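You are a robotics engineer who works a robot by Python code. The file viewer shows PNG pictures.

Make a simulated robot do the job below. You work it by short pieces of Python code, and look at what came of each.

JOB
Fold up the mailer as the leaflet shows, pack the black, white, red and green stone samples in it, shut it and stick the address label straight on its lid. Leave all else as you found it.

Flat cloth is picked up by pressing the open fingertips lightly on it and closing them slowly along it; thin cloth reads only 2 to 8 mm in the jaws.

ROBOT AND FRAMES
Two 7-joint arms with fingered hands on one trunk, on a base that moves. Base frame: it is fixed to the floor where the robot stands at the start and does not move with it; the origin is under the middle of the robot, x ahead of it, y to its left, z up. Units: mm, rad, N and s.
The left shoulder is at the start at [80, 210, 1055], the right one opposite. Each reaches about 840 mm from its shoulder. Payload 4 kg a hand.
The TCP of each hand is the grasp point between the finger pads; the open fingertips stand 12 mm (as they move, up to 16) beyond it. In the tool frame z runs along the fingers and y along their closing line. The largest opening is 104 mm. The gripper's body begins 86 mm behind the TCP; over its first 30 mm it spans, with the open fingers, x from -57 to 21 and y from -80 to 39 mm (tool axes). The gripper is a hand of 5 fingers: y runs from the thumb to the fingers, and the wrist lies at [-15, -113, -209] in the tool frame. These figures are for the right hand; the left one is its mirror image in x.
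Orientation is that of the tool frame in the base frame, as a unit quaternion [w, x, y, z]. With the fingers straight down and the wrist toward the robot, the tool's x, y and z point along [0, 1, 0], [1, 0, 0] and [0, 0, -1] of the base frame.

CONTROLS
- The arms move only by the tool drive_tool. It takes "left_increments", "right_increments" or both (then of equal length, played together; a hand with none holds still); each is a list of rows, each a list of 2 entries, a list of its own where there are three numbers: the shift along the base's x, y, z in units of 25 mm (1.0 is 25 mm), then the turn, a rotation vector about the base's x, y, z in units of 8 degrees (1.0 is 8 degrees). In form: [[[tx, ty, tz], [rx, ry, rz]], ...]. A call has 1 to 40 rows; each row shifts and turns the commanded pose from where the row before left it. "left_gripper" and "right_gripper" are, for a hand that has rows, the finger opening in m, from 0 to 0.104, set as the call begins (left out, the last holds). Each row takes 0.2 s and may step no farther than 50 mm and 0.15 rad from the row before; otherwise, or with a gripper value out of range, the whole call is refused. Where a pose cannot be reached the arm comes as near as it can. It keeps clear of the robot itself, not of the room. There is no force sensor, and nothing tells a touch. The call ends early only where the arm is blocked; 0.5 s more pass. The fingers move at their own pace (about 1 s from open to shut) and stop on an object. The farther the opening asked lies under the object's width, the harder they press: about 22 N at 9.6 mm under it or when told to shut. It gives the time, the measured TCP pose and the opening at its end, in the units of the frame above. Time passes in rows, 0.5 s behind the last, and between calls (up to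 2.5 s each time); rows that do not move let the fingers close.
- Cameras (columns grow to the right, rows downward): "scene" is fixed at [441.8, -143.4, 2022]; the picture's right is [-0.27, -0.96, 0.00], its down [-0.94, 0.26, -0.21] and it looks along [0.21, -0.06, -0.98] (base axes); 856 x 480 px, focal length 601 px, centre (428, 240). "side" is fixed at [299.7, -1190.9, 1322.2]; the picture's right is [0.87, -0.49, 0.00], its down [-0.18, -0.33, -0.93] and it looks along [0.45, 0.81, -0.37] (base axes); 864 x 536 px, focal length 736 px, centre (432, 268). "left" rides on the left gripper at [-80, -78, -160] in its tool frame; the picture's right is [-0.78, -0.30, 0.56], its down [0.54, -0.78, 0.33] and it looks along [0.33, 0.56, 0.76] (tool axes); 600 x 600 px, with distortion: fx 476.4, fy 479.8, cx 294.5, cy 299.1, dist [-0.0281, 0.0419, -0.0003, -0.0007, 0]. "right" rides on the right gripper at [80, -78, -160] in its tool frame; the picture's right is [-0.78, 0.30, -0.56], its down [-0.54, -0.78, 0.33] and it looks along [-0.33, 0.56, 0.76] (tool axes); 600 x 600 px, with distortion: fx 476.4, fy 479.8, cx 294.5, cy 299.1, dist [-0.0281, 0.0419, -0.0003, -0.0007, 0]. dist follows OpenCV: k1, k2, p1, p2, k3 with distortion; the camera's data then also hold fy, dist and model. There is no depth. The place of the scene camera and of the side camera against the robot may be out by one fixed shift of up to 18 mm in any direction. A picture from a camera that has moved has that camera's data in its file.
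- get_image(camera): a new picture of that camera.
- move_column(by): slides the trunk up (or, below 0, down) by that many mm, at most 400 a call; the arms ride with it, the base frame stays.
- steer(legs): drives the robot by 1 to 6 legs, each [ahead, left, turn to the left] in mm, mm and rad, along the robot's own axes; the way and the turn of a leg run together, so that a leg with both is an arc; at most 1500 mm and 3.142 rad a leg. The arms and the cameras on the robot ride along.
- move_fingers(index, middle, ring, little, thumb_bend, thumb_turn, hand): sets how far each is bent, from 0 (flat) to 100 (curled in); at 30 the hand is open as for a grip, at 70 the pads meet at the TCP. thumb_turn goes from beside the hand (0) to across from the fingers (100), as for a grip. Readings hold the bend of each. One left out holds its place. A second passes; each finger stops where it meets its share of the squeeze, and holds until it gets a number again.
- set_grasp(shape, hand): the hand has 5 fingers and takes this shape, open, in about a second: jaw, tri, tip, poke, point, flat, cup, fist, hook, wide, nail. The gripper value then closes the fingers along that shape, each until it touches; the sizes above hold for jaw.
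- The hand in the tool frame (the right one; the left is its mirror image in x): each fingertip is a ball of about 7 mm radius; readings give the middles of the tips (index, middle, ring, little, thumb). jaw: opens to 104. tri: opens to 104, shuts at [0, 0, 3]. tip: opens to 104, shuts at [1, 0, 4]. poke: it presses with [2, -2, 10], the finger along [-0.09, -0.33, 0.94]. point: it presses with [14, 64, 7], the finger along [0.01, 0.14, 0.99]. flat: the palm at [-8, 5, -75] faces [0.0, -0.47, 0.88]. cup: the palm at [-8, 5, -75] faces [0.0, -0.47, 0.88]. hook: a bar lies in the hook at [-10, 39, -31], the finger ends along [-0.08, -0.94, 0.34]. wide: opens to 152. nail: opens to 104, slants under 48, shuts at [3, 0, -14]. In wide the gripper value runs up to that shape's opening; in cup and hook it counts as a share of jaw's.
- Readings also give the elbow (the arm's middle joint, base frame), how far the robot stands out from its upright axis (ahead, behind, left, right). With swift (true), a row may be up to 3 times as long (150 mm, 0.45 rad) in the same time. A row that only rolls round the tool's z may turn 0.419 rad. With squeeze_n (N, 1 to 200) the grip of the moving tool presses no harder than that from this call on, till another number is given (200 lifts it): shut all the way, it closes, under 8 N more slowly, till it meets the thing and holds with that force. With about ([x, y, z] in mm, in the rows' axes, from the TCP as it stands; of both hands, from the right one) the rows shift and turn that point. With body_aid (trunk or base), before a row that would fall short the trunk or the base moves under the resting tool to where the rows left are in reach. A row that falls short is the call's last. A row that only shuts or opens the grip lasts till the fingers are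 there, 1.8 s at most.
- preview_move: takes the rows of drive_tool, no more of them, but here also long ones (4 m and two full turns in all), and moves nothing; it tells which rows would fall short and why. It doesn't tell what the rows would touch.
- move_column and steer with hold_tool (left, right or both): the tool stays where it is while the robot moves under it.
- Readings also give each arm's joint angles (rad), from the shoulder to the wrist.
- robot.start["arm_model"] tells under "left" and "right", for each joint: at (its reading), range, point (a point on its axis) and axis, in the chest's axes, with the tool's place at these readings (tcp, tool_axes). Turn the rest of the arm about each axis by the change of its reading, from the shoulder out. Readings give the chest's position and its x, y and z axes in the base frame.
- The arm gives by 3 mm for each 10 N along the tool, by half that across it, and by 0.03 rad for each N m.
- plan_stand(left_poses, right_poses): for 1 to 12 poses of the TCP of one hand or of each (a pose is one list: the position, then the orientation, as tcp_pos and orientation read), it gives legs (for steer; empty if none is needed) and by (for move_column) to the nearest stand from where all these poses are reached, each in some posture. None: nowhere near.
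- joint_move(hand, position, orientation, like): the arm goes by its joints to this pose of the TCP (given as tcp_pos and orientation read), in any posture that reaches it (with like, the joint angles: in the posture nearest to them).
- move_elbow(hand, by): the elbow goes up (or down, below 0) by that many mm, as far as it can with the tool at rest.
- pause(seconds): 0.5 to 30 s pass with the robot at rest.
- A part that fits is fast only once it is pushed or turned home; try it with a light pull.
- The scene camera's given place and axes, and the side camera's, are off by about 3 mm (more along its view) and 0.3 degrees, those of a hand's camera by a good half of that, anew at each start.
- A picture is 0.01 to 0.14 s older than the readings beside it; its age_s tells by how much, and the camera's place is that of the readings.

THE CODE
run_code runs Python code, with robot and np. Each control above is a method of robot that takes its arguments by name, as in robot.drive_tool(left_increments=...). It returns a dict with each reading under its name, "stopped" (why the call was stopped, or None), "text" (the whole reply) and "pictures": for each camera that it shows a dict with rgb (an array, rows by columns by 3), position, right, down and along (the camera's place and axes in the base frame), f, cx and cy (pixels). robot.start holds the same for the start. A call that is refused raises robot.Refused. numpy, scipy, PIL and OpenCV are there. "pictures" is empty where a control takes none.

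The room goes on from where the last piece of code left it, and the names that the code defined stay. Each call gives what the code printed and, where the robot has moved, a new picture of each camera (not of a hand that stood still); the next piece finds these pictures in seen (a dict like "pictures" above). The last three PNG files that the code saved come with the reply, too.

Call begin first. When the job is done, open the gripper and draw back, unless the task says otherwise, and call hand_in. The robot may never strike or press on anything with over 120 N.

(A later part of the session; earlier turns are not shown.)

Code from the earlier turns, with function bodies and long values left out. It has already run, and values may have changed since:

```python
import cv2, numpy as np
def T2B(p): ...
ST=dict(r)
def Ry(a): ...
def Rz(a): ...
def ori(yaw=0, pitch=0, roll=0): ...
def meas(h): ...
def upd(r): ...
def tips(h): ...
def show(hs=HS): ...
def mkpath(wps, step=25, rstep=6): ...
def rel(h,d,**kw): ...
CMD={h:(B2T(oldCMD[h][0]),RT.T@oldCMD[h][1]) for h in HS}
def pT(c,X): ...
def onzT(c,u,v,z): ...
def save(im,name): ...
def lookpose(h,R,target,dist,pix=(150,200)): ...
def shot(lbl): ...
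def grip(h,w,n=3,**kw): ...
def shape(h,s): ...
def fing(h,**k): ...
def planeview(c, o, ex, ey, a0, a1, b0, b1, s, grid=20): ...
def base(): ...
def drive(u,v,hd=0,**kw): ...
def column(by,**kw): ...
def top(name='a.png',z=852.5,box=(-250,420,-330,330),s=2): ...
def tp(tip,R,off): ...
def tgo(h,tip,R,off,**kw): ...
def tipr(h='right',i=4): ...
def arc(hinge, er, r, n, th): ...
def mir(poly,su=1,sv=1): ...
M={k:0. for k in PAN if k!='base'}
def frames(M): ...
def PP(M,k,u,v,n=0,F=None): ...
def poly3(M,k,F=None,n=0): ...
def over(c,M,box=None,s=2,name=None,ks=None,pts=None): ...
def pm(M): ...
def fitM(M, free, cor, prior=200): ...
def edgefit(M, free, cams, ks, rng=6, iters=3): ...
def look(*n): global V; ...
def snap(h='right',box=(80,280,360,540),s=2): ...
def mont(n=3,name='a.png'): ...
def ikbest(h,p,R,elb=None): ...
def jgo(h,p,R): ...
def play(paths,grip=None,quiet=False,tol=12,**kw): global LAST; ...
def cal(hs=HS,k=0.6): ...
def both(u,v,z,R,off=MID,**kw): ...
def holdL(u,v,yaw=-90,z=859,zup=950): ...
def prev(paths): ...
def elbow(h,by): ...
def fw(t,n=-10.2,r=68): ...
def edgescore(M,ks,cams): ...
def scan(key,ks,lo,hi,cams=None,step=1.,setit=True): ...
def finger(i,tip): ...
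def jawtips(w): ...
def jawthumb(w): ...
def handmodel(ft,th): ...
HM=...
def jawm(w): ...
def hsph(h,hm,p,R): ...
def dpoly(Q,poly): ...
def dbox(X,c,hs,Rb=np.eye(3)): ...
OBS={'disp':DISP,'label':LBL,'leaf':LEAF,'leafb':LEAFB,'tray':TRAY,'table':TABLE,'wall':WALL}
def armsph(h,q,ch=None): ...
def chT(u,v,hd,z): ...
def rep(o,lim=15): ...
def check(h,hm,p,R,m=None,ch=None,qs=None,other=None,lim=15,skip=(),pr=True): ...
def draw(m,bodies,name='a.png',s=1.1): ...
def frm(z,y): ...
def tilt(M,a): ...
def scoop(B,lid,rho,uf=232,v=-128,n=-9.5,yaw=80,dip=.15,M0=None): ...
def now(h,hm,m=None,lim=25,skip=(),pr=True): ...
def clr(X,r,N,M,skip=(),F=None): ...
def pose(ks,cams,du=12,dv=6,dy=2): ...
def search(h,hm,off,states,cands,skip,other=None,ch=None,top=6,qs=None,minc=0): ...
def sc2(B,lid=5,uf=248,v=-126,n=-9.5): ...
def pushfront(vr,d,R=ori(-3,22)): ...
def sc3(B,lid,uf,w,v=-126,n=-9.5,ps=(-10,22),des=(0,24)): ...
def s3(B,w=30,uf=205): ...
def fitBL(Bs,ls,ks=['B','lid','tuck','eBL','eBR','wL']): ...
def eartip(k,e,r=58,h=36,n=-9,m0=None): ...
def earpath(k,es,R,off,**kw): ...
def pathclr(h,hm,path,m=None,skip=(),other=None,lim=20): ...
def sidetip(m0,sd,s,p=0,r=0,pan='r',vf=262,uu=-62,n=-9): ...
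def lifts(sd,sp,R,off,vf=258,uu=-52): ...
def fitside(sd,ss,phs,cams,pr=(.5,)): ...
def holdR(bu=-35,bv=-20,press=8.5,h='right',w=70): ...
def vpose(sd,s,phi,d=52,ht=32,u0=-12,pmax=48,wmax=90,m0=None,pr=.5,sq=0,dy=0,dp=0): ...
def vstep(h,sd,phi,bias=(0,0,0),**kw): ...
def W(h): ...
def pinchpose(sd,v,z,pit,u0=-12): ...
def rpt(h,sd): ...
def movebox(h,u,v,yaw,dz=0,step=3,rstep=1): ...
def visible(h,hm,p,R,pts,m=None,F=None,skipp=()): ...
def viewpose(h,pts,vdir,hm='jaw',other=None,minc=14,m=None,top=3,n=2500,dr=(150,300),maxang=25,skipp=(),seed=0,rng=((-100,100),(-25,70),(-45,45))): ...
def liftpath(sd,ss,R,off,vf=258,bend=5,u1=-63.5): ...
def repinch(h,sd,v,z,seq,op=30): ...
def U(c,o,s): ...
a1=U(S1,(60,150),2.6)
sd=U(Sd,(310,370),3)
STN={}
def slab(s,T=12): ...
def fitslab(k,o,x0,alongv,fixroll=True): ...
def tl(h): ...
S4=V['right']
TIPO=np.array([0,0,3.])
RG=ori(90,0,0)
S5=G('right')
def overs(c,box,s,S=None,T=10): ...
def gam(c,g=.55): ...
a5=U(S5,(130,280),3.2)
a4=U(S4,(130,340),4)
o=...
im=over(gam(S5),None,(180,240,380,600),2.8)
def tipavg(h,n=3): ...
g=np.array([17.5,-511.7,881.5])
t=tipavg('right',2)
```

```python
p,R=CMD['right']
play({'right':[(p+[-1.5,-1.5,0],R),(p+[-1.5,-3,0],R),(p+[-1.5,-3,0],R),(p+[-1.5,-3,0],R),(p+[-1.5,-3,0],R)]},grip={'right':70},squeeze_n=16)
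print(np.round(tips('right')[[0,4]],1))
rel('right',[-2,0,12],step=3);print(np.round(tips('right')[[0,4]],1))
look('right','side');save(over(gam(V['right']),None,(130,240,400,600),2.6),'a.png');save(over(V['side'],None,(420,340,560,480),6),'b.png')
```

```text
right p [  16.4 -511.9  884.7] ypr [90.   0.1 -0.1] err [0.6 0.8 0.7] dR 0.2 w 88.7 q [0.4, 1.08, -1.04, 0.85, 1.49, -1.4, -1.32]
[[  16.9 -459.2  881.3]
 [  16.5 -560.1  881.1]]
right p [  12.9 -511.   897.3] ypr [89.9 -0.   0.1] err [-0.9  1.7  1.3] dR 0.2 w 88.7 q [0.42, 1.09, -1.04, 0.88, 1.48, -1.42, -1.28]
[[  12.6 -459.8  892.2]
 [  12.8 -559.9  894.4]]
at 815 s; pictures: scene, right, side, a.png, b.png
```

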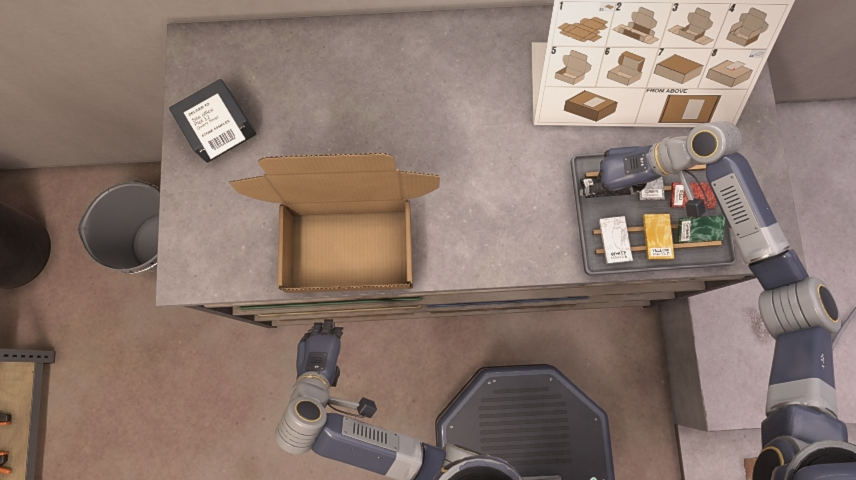

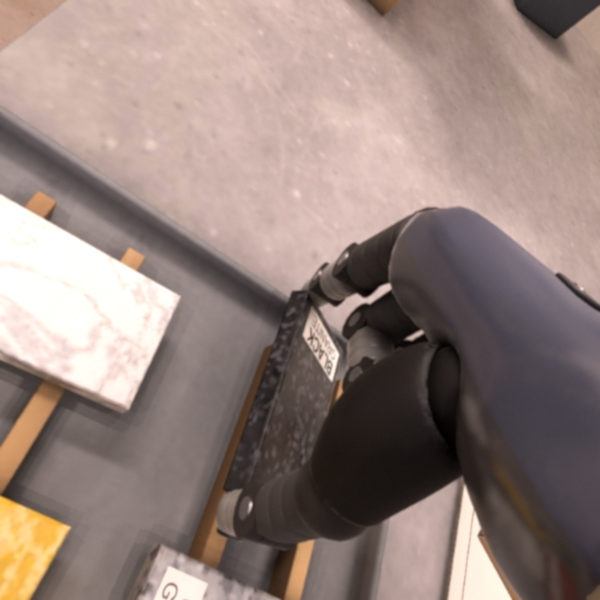

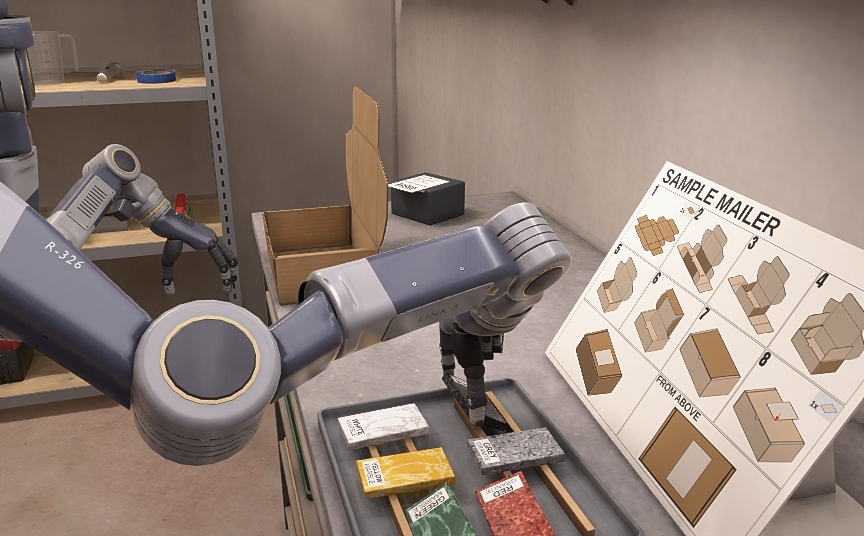

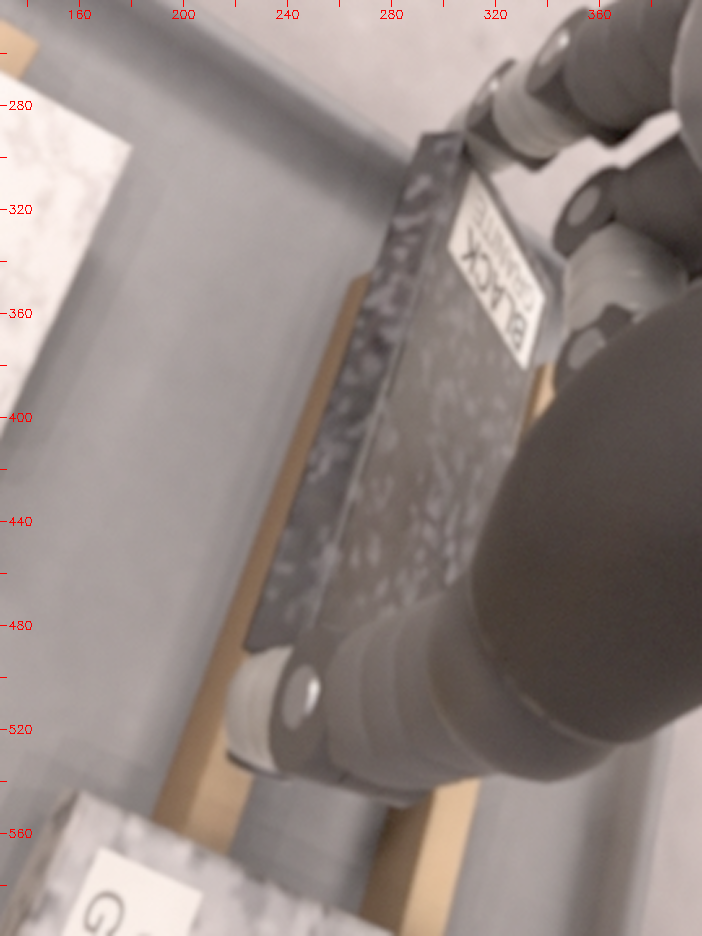

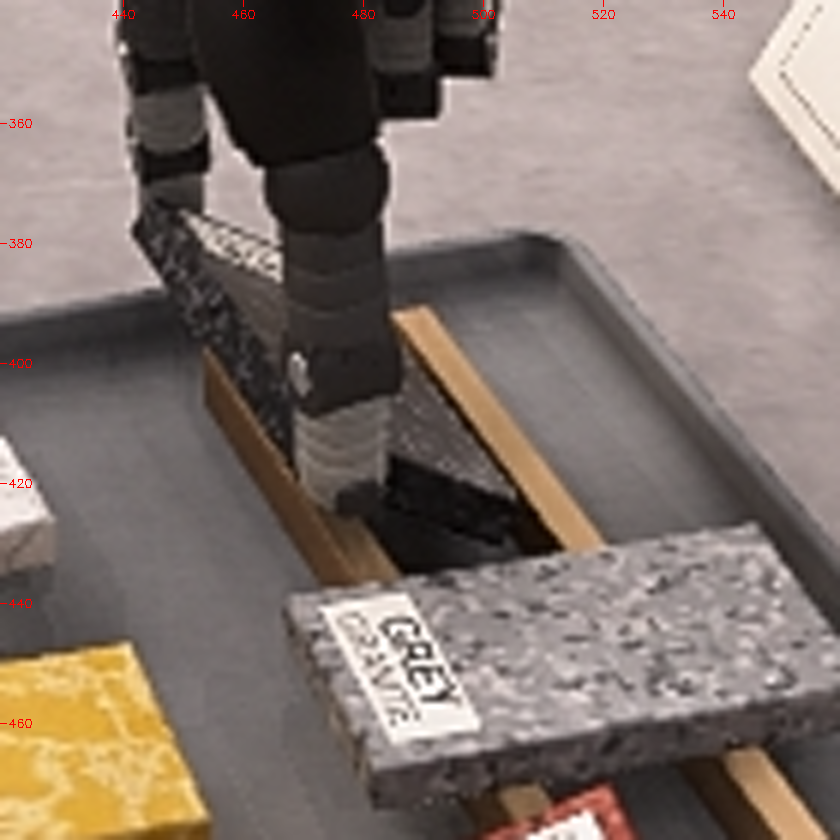

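```python
rel('right',[-3,0,30],step=5,quiet=True);rel('right',[-50,0,60],step=10)
print(np.round(tips('right')[[0,4]],1))
look('right','side');save(over(gam(V['right']),None,(130,240,400,600),2.6),'a.png');save(over(V['side'],None,(360,260,500,400),6),'b.png')
```

```text
right p [ -40.  -513.1  987.6] ypr [89.9 -0.   0. ] err [-0.8 -0.5  1.6] dR 0.1 w 86.4 q [0.56, 1.13, -1.01, 1.27, 1.51, -1.57, -1.0]
[[ -39.6 -462.5  982.4]
 [ -40.1 -562.   984.7]]
at 819 s; pictures: scene, right, side, a.png, b.png
```

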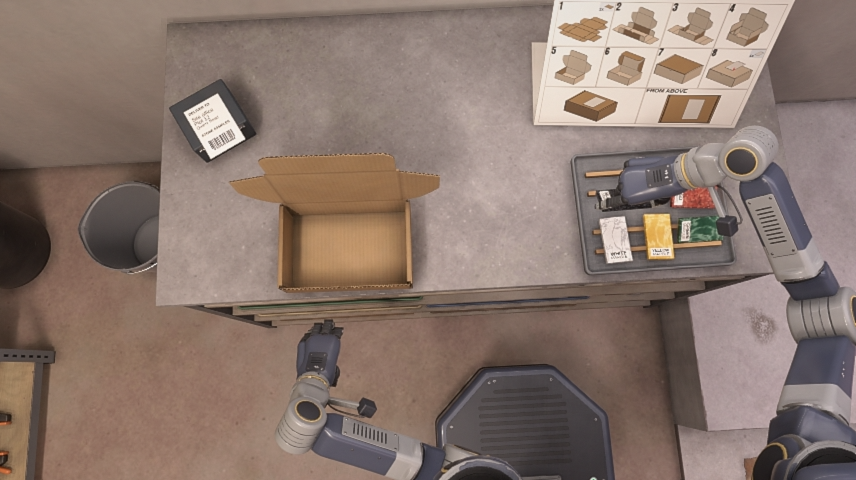

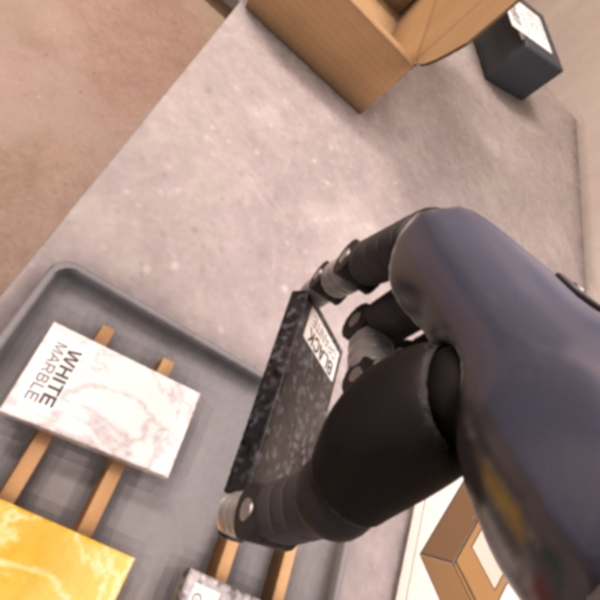

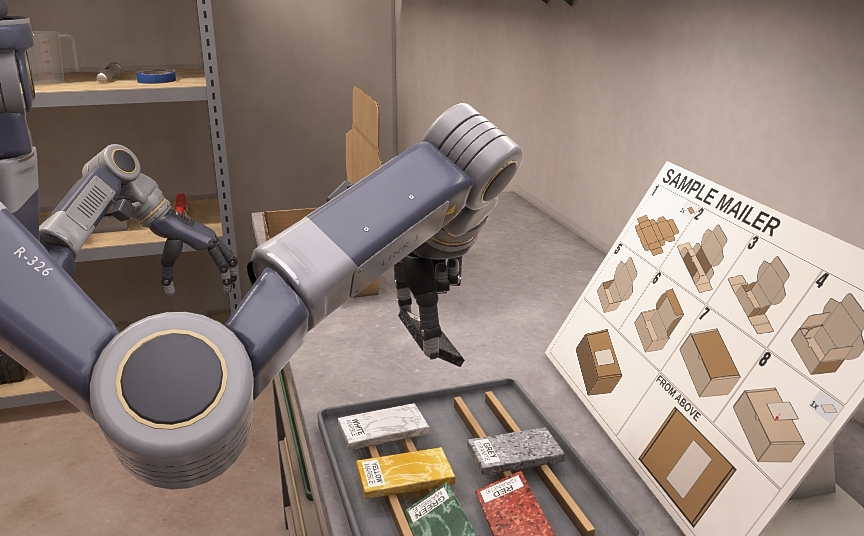

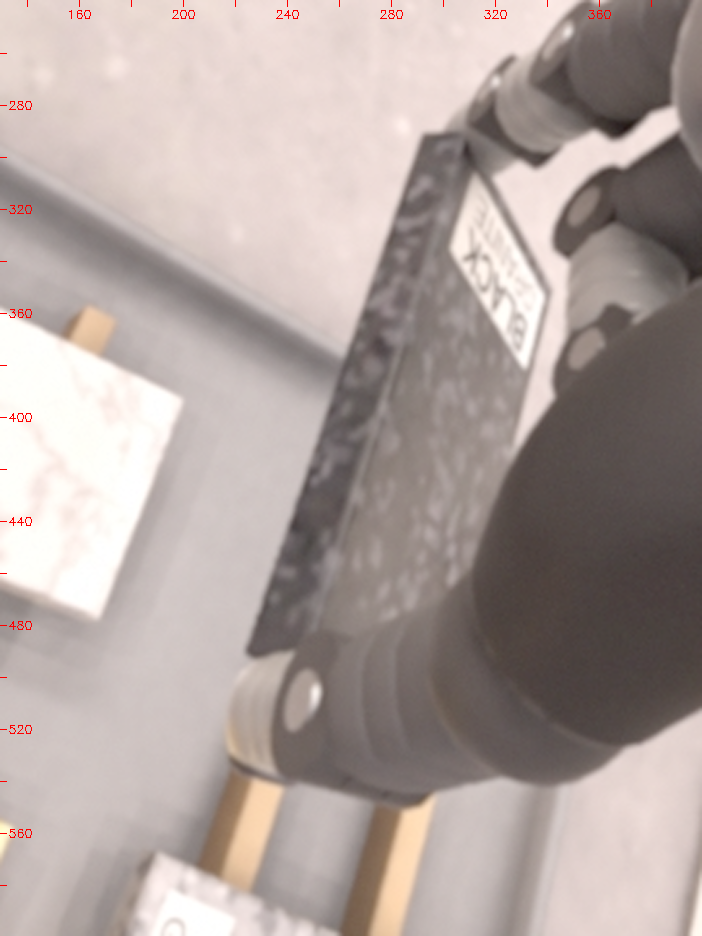

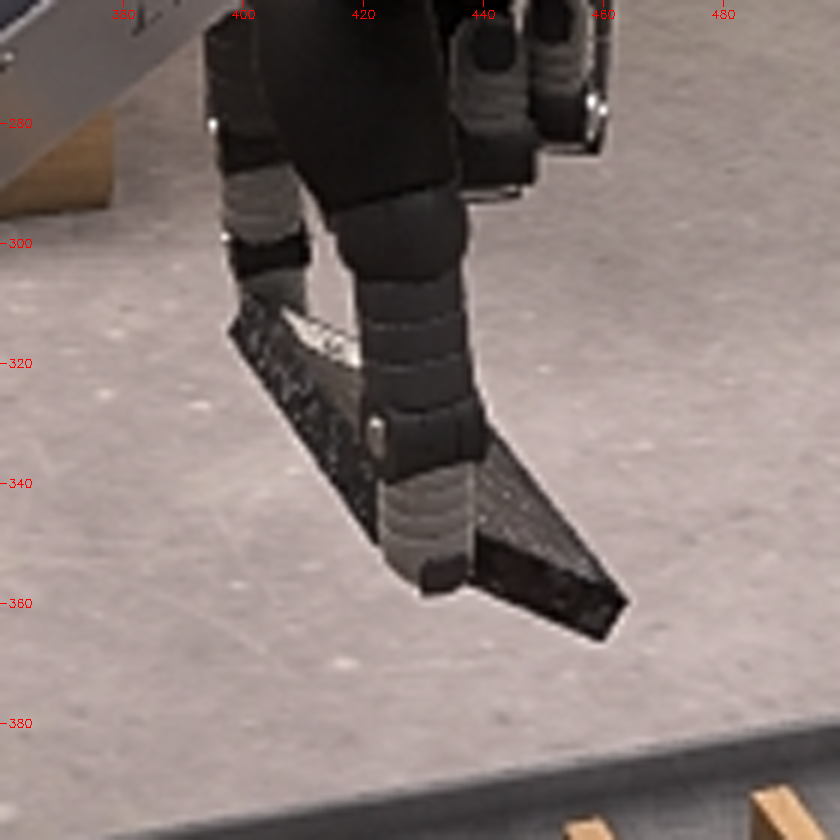

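```python
ar=U(V['right'],(130,240),2.6);asd=U(V['side'],(360,260),6)
o={'FL':[ar(463,133),asd(252,297)],'BL':[ar(548,292)],'BR':[asd(628,600)]}
keep=dict(STN['black'])
fitslab('black',o,np.r_[-22,-512,976,0,35,0],True)
def inhand(h,s): p,R=meas(h);return dict(c=(s['c']-p)@R,R=R.T@s['R'],alongv=s['alongv'])
def outhand(p,R,s): return dict(c=p+R@s['c'],R=R@s['R'],alongv=s['alongv'])
HS=inhand('right',STN['black']);print(np.round(HS['c'],1))
save(overs(V['side'],(360,260,500,400),6,{'b':STN['black']}),'b.png')
def placepose(HS,bu,bv,z,lean,yaw=90,level=True):
    # hand pose that puts the slab's top centre at box (bu,bv), lowest point z over the floor; lean about the box's v axis
    Rb,tb=frames(M)['base'];R=Rb@Ry(-lean)@ori(yaw,0,0);s=outhand(np.zeros(3),R,HS);low=slab(s,10)[:,2].min()
    tgt=tb+Rb@[bu,bv,0];return np.array([tgt[0]-s['c'][0],tgt[1]-s['c'][1],853+z-low]),R
hm=handmodel([[0,51,3],[-9.2,-4,-47],[-25.4,-6.7,-55.9],[-35.5,-7.9,-61.5]],jawthumb(90));hmo=HM['tip']
ch=chT(-600,-130,0,1222)
for lean in (20,27,35):
    for bu in (25,35):
        p,R=placepose(HS,bu,-42,0,lean);print(lean,bu,np.round(slab(outhand(p,R,HS),10)[4:,2]-853,1),end=' ');check('right',hmo,p,R,M,ch=ch,lim=20)
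```

```text
black [ -24.1 -516.9  980.7    1.6   32.3   -0.1] rms 1.0 lowest 958.9
[-16.   -3.7   6.9]
20 25 [10.7  0.   1.1 11.8] right [-67. -31. 870.] ik 0 [0.1, 0.9, -1.2, 1.2, 1.0, -1.0, -0.8] base/td:6 table/td:9 rR/td:13 eBR/td:15 eFR/td:18 sR/td:19
20 35 [10.7  0.   1.1 11.8] right [-57. -31. 870.] ik 0 [0.1, 0.9, -1.1, 1.2, 1.0, -0.9, -0.8] base/td:6 table/td:9 rR/td:13 eBR/td:15 sR/td:19
27 25 [4.6 0.  1.4 6. ] right [-67. -31. 865.] ik 0 [0.2, 0.9, -1.3, 1.3, 0.9, -0.8, -0.7] base/td:2 table/td:5 rR/td:13 eBR/td:15 eFR/td:18 sR/td:19
27 35 [4.6 0.  1.4 6. ] right [-57. -31. 865.] ik 0 [0.2, 0.9, -1.2, 1.3, 0.9, -0.8, -0.8] base/td:2 table/td:5 rR/td:13 eBR/td:15 sR/td:19
35 25 [0.  2.3 4.  1.7] right [-66. -31. 861.] ik 0 [0.2, 0.9, -1.4, 1.4, 0.7, -0.7, -0.6] base/td:-2 table/td:1 rR/td:13 F/palm:13 eBR/td:15 pR/flange:18 eFR/td:18 sR/td:19
35 35 [0.  2.3 4.  1.7] right [-56. -31. 861.] ik 0 [0.2, 0.9, -1.4, 1.3, 0.7, -0.7, -0.7] base/td:-2 table/td:1 rR/td:13 eBR/td:15 pR/flange:18 sR/td:19
at 819 s; pictures: b.png
```

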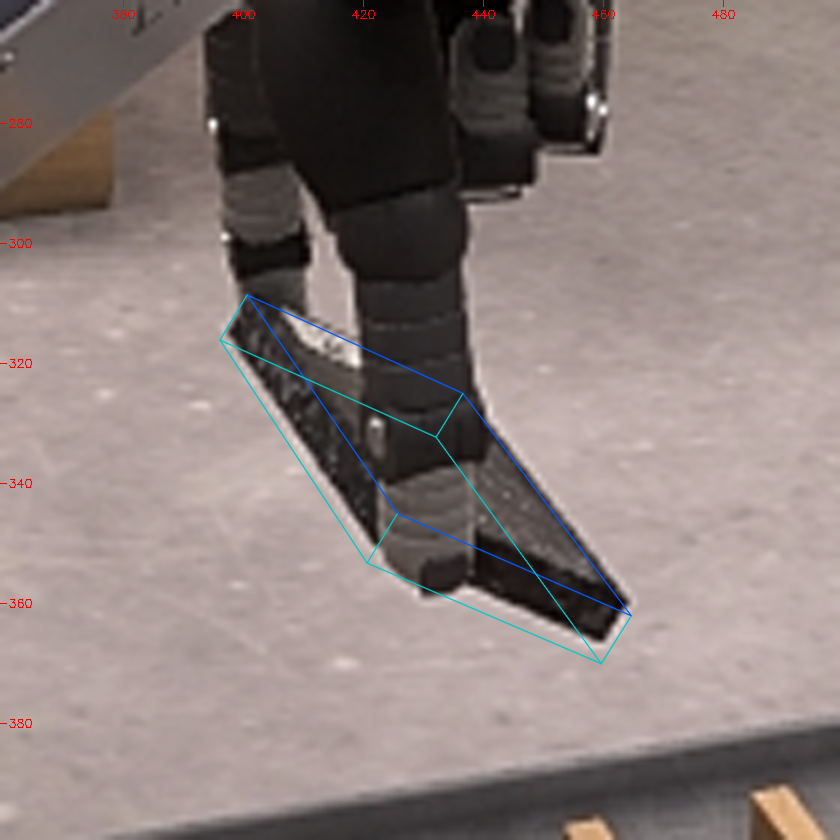

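```python
drive(-600,-140,0)
p,R=placepose(HS,30,-42,0,28)
pa=mkpath([{'right':(p+[-10,0,130],R)},{'right':(p+[0,0,15],R)}],14,4)
if pathclr('right',hmo,pa['right'],lim=25)>8:
    play(pa);cal('right')
    look('right','scene');s=outhand(*meas('right'),HS)
    save(overs(V['right'],(100,200,450,600),2.2,{'b':s}),'a.png');save(over(V['scene'],M,(240,160,460,320),4),'b.png')
```

```text
base (array([-599.4, -140.4]), np.float64(-0.06588837482578079))
right 26 rows: rR/td@21:13 pR/td@21:13 eBR/td@22:15 base/td@25:16 table/td@25:19 sR/td@25:19 eFR/td@22:20
right p [-61.1 -29.8 880.9] ypr [ 89.4   0.5 -28. ] err [0.4 1.1 1.8] dR 0.5 w 86.1 q [0.15, 0.92, -1.26, 1.31, 0.85, -0.85, -0.7]
at 827 s; pictures: scene, right, left, side, a.png, b.png
```

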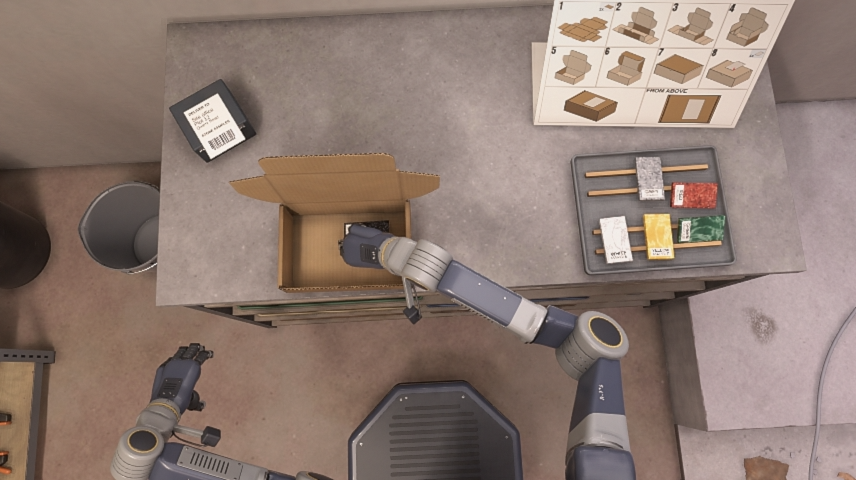

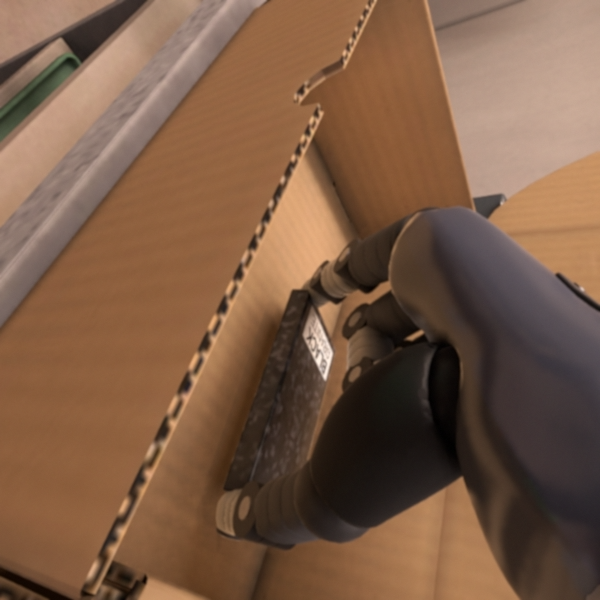

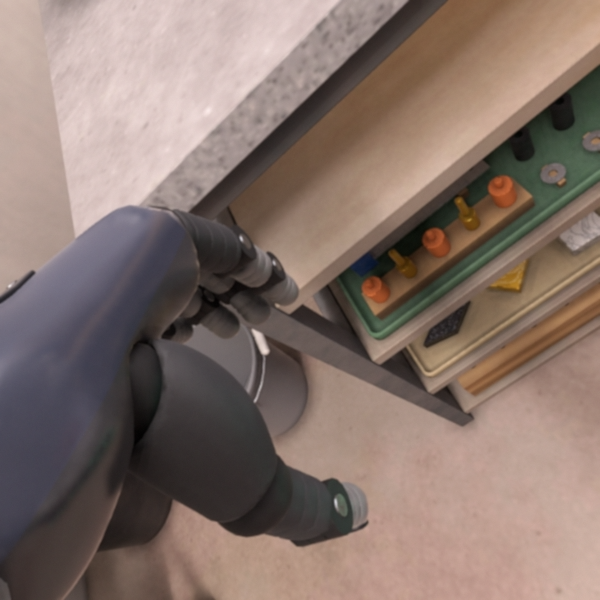

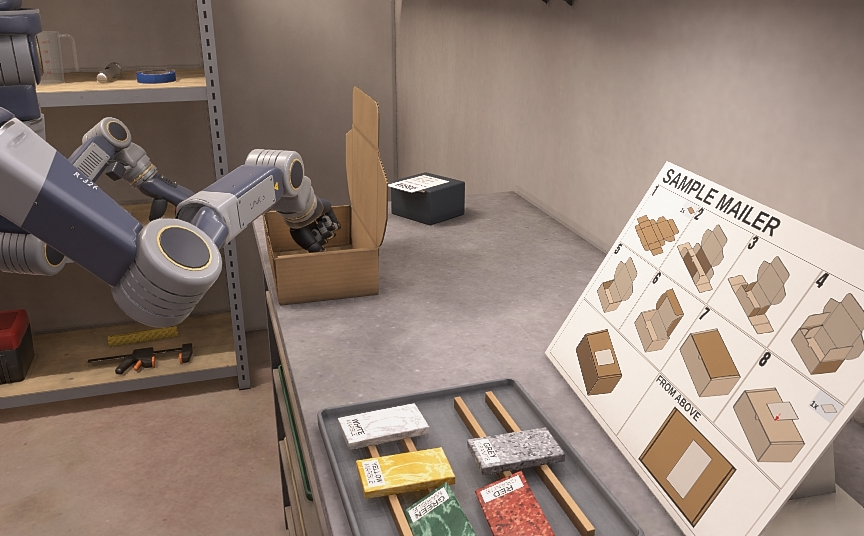

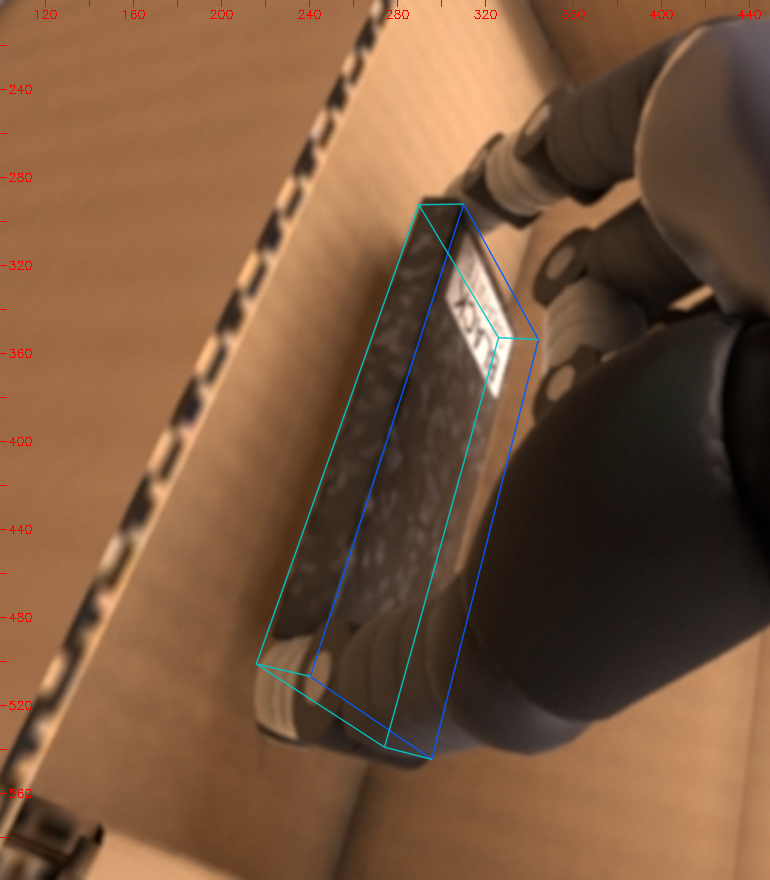

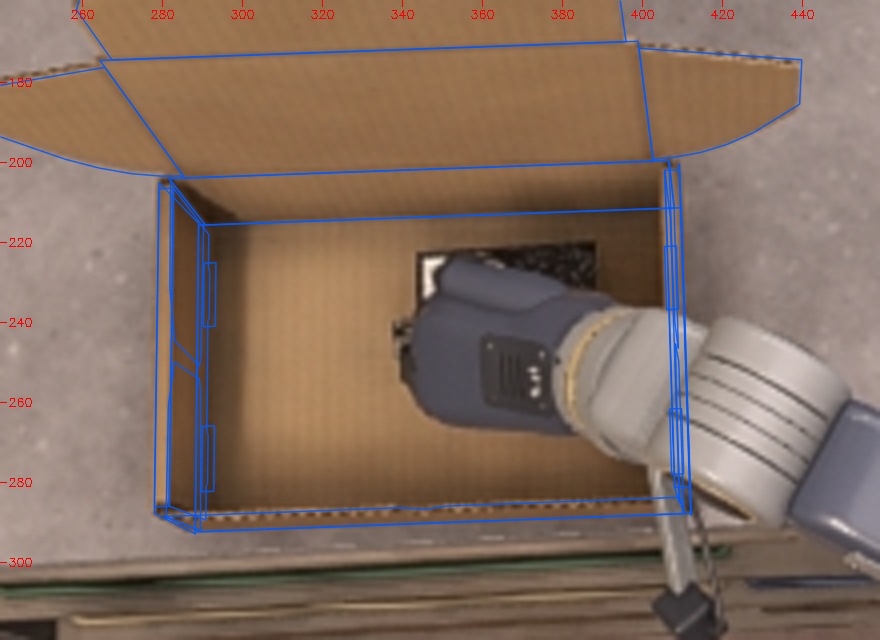

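```python
import inspect
print(M)
print(CMD)
show()
```

```text
{'F': 88.0, 'B': 88, 'lid': -1, 'tuck': 0.0, 'eFL': 90, 'eBL': 90, 'wL': 0.0, 'sL': 89, 'pL': 88, 'rL': 93, 'eFR': 90, 'eBR': 90, 'wR': -1.0, 'sR': 89, 'pR': 88, 'rR': 93, 'u': np.float64(-73.75), 'v': np.float64(7.5), 'yaw': np.float64(-0.6500000000000001), 'z': 851.5, 'tu': 0.0, 'tv': 0.0, 'o11': 0.0, 'o1-1': 0.0, 'o-11': 0.0, 'o-1-1': 0.0}
{'left': (array([-309.8,  301.3,  830.6]), array([[ 0.1,  1. ,  0. ],
       [ 1. , -0.1, -0. ],
       [-0. ,  0. , -1. ]])), 'right': (array([-61.2, -30.3, 880.2]), array([[-0.9,  0. ,  0.5],
       [ 0. ,  1. , -0. ],
       [-0.5,  0. , -0.9]]))}
left p [-309.6  300.9  830.8] ypr [-5.1  0.1 -0.2] err [ 0.2 -0.4  0.2] dR 0.1 w 79.8 q [1.78, 0.08, -0.59, 1.83, 0.67, -1.66, -1.13]
right p [-61.1 -29.8 880.9] ypr [ 89.4   0.5 -28. ] err [0.2 0.4 0.7] dR 0.3 w 86.1 q [0.15, 0.92, -1.26, 1.31, 0.85, -0.85, -0.7]
at 827 s; pictures: none, as the robot has not moved
```

```python
print(tips('right'))
rel('right',[0,0,-12],step=4)
print(tips('right'))
look('right','scene','side')
save(V['right']['rgb'],'a.png')
now('right',HM['tip'])
```

```text
[[-59.2  20.9 876.6]
 [-81.1 -32.5 936.7]
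 [-69.4 -34.3 950.3]
 [-61.1 -35.4 961.4]
 [-59.9 -79.1 877.9]]
right p [-62.5 -30.4 868.1] ypr [ 89.4   0.5 -27.9] err [-1.2 -0.2 -0.1] dR 0.3 w 86.0 q [0.15, 0.91, -1.29, 1.28, 0.85, -0.81, -0.71]
[[-60.6  20.3 863.8]
 [-82.4 -33.1 924. ]
 [-70.7 -34.9 937.5]
 [-62.4 -36.  948.6]
 [-61.3 -79.7 865.1]]
right now: base/td:4 table/td:7 rR/td:14 eBR/td:16 sR/td:19 eFR/td:20
at 828 s; pictures: scene, right, side, a.png
```

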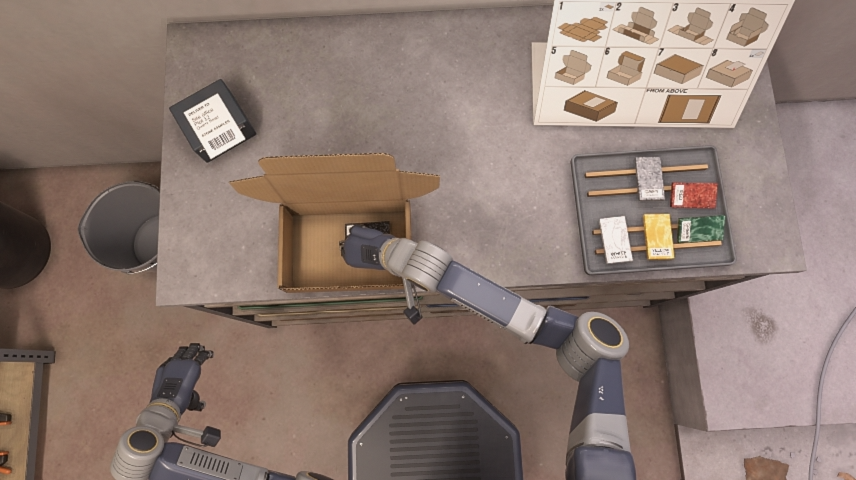

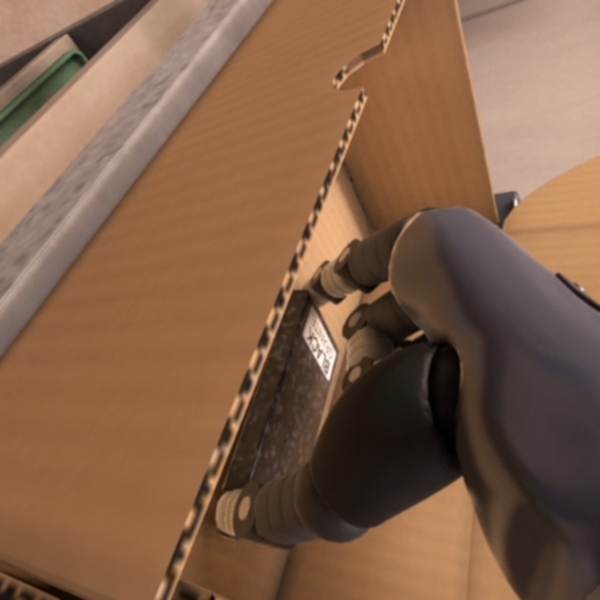

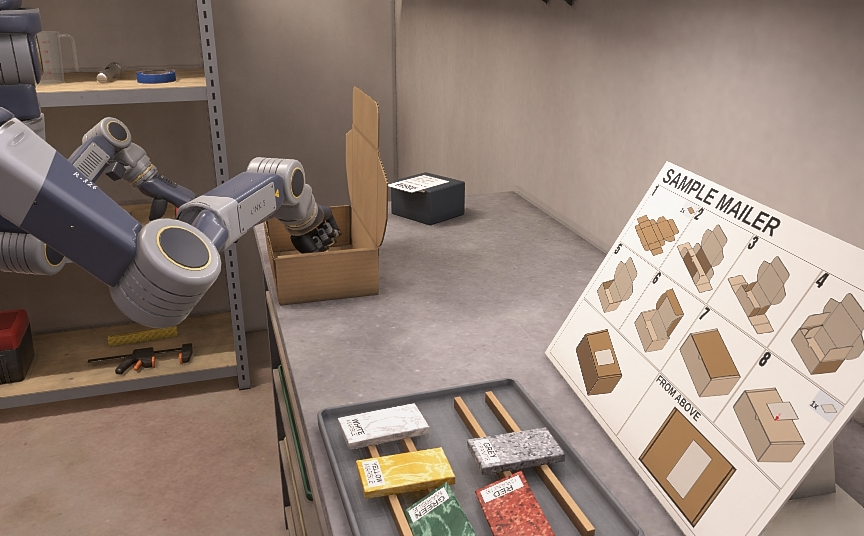

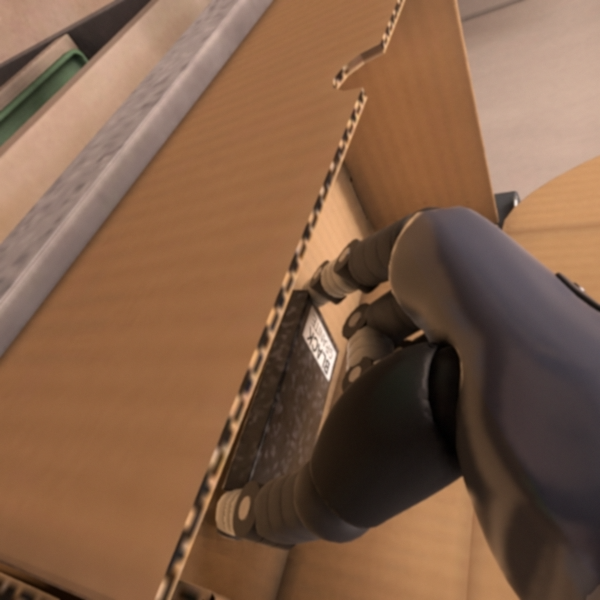

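```python
rel('right',[0,0,-3],step=2)
print(tips('right')[[0,4]])
grip('right',98,n=5)
print(tips('right')[[0,4]])
look('right');save(V['right']['rgb'],'a.png')
now('right',HM['tip'])
rel('right',[0,0,20],step=8,quiet=True)
rel('right',[0,0,100],step=20)
```

```text
right p [-62.  -31.7 865.8] ypr [ 89.7  -0.1 -27.8] err [-0.7 -1.5  0.6] dR 0.4 w 85.7 q [0.15, 0.91, -1.29, 1.28, 0.85, -0.81, -0.71]
[[-60.4  19.5 861.7]
 [-61.5 -80.4 863. ]]
[[-59.   21.9 861.2]
 [-60.6 -88.7 863.9]]
right now: base/td:2 table/td:5 rR/td:12 eBR/td:14 sR/td:17 eFR/td:19
right p [-62.2 -30.7 986.1] ypr [ 89.6  -0.2 -27.8] err [-1.  -0.4  0.9] dR 0.4 w 92.8 q [0.13, 1.11, -1.18, 1.42, 0.95, -1.07, -0.61]
at 834 s; pictures: scene, right, side, a.png
```

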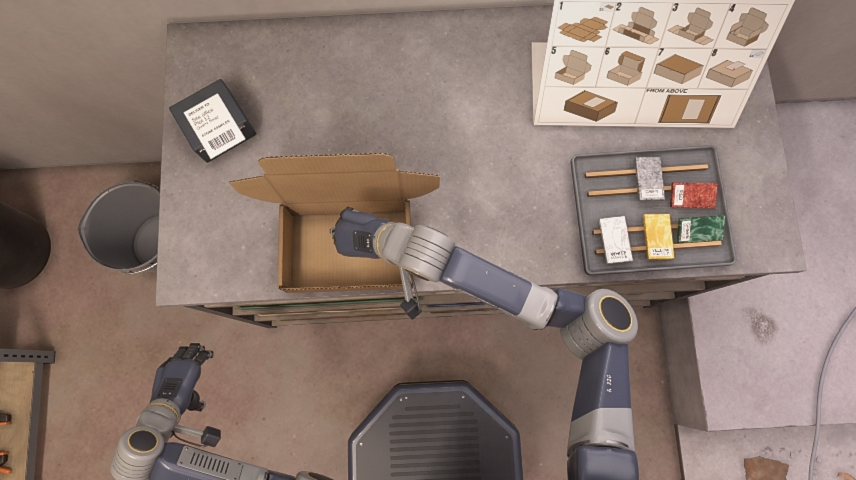

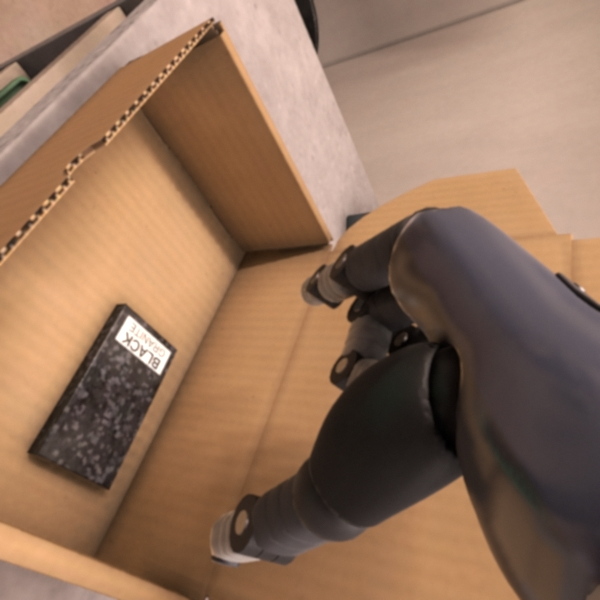

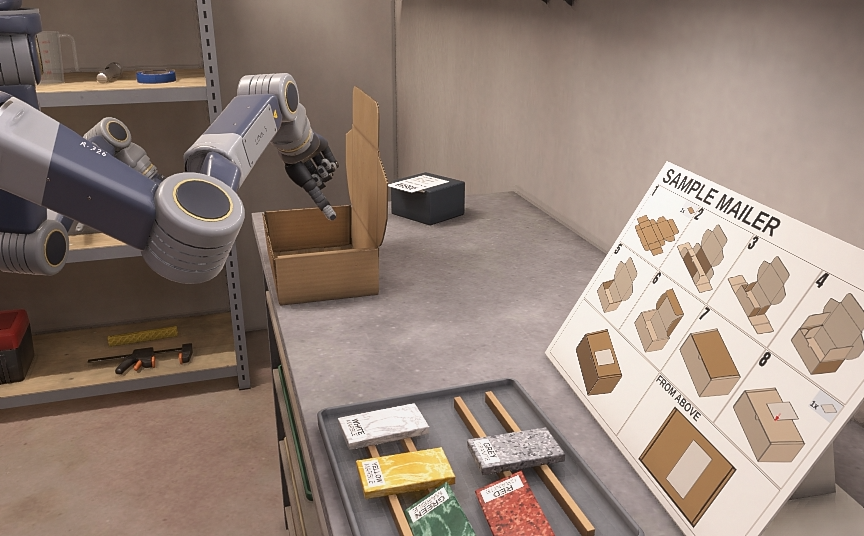

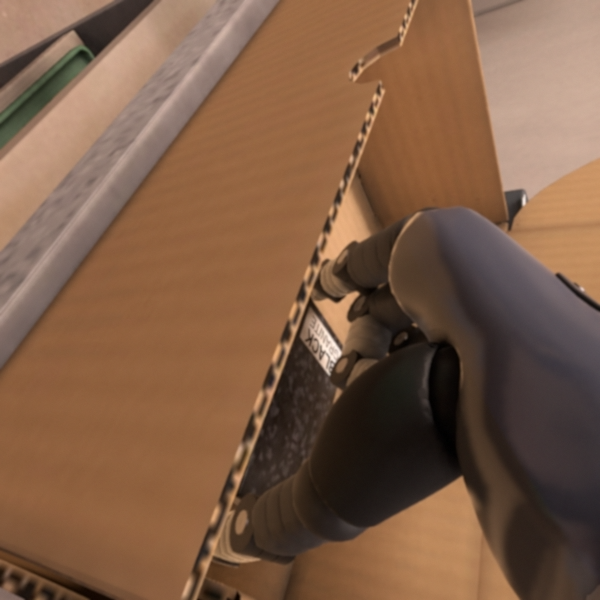

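```python
look('right','scene')
c=V['right']
q=np.array([onzT(c,x,y,863) for x,y in [(128,308),(176,348),(108,489),(35,455)]]);print(q.round(1),q.mean(0))
BLK=q
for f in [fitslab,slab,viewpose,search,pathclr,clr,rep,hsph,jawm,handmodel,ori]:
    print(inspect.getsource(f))
print(STN)
print(OBS)
print(HM.keys())
```

```text
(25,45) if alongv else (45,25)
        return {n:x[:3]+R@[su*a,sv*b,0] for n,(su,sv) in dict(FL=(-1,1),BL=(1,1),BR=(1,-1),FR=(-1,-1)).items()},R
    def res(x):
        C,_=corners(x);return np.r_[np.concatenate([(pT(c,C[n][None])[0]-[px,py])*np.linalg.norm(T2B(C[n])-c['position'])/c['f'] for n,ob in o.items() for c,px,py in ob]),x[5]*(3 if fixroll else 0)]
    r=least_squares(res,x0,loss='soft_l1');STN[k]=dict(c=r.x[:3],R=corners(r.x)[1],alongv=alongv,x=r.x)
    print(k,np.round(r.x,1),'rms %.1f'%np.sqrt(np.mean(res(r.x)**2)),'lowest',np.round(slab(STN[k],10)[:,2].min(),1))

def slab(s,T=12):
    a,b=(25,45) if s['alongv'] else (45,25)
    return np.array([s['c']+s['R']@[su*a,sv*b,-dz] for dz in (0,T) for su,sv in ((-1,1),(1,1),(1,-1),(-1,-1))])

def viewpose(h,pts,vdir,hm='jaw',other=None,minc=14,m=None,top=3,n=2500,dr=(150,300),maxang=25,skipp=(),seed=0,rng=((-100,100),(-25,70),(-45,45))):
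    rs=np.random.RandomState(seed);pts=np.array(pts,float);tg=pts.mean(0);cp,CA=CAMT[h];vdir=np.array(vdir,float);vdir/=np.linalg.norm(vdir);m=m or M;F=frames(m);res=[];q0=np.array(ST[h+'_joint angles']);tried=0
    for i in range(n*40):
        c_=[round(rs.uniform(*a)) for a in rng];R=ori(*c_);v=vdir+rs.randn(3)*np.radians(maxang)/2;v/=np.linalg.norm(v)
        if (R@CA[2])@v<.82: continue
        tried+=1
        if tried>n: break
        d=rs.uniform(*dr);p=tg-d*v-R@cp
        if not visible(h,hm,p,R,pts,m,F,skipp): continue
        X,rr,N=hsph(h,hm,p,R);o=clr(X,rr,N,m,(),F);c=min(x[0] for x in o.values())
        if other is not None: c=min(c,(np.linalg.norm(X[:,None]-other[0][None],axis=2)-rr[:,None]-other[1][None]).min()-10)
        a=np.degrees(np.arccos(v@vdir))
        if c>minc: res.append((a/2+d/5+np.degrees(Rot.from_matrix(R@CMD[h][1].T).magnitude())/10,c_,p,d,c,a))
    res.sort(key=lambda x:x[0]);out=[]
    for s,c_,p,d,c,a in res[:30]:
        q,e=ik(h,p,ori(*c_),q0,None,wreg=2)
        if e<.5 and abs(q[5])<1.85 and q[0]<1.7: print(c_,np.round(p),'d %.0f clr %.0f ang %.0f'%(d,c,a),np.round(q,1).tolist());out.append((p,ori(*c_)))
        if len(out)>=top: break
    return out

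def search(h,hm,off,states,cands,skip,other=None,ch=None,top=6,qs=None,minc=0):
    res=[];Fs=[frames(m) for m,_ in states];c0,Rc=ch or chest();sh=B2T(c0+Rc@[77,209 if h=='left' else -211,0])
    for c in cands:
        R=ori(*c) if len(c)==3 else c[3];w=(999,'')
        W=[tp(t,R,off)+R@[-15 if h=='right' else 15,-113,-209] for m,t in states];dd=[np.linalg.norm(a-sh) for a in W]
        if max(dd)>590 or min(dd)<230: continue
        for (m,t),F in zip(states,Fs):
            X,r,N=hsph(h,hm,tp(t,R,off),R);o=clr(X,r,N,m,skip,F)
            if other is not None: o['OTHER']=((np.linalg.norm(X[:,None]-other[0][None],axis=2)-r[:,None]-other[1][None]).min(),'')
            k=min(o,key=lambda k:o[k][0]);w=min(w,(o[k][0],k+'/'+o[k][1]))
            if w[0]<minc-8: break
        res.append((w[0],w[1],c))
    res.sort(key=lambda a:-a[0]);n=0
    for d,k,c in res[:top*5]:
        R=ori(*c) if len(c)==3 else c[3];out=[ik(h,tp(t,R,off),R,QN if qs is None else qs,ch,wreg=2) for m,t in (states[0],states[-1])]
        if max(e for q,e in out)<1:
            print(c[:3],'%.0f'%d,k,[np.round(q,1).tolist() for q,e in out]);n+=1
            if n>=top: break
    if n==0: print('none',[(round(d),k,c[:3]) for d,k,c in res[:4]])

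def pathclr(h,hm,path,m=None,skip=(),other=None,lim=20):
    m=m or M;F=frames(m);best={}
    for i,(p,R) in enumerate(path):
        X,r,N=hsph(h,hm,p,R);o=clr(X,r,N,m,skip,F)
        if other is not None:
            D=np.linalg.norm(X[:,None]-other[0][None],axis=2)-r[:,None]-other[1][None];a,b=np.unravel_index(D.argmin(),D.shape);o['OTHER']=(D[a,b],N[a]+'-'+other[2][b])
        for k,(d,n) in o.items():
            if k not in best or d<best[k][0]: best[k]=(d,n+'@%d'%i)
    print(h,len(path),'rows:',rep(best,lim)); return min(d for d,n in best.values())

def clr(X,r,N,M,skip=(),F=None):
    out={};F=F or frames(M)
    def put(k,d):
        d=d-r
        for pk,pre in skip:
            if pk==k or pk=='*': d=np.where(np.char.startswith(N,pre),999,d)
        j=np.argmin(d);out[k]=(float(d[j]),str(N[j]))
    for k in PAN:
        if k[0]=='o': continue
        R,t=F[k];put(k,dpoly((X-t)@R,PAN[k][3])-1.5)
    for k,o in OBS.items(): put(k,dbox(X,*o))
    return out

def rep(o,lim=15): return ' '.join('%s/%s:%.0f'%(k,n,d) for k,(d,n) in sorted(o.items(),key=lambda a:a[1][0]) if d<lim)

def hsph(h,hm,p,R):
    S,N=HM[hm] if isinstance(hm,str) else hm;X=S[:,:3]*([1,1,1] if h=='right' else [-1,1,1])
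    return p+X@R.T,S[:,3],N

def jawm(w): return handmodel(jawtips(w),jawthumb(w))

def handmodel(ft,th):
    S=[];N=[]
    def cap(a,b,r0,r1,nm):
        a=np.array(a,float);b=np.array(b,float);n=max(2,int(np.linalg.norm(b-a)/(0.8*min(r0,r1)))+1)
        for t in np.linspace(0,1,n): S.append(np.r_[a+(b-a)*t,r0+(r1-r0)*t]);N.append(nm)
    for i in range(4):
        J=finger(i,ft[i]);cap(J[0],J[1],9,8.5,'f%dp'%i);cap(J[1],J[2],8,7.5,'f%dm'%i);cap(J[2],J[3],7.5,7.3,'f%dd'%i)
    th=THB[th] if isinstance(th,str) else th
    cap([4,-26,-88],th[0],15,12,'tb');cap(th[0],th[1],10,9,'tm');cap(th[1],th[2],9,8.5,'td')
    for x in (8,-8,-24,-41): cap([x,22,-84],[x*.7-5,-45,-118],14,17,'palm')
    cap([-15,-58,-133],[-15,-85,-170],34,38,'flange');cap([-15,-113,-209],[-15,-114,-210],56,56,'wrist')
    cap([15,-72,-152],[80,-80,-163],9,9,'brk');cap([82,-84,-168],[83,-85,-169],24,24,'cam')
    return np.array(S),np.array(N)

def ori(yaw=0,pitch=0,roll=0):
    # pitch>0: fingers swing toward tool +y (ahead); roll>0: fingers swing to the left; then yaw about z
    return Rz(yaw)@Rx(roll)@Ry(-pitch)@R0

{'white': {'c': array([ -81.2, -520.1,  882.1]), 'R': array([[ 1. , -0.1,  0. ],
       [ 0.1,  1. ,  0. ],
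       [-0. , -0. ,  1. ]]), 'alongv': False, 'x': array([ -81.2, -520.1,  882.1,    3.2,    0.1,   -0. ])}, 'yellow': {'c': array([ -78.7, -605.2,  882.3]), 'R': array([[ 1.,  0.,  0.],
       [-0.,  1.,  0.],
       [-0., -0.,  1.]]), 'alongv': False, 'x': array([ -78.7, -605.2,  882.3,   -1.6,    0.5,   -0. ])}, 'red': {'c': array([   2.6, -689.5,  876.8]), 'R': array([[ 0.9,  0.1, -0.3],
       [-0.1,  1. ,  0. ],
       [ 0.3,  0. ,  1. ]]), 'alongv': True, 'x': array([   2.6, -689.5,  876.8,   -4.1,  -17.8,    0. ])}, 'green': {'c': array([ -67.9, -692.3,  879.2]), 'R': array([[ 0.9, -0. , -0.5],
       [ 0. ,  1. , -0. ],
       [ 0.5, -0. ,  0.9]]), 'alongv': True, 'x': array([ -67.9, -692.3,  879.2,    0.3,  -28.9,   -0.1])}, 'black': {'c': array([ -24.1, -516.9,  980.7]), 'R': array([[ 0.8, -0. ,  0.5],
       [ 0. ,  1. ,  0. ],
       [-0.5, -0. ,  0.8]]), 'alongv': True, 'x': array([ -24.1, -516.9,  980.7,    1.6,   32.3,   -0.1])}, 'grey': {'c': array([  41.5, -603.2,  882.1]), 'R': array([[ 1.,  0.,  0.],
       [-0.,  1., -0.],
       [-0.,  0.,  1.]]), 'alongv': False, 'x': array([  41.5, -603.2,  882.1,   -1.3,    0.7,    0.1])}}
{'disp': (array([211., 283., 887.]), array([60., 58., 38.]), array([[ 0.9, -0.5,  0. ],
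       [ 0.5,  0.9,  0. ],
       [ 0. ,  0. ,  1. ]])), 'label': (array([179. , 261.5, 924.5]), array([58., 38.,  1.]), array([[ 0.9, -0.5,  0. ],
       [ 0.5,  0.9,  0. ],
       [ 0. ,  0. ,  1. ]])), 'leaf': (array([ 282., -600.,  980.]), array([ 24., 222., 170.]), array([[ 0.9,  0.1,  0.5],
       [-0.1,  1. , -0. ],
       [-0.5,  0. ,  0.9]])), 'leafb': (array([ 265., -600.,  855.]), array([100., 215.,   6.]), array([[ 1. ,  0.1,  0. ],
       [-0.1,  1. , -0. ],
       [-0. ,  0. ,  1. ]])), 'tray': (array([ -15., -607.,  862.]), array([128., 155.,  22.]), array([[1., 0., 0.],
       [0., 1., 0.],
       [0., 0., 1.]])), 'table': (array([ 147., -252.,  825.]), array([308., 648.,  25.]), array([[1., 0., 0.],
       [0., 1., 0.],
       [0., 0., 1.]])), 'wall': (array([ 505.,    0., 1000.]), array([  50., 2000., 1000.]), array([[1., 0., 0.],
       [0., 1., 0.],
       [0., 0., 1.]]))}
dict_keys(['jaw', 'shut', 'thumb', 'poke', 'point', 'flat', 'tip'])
at 834 s; pictures: none, as the robot has not moved
```

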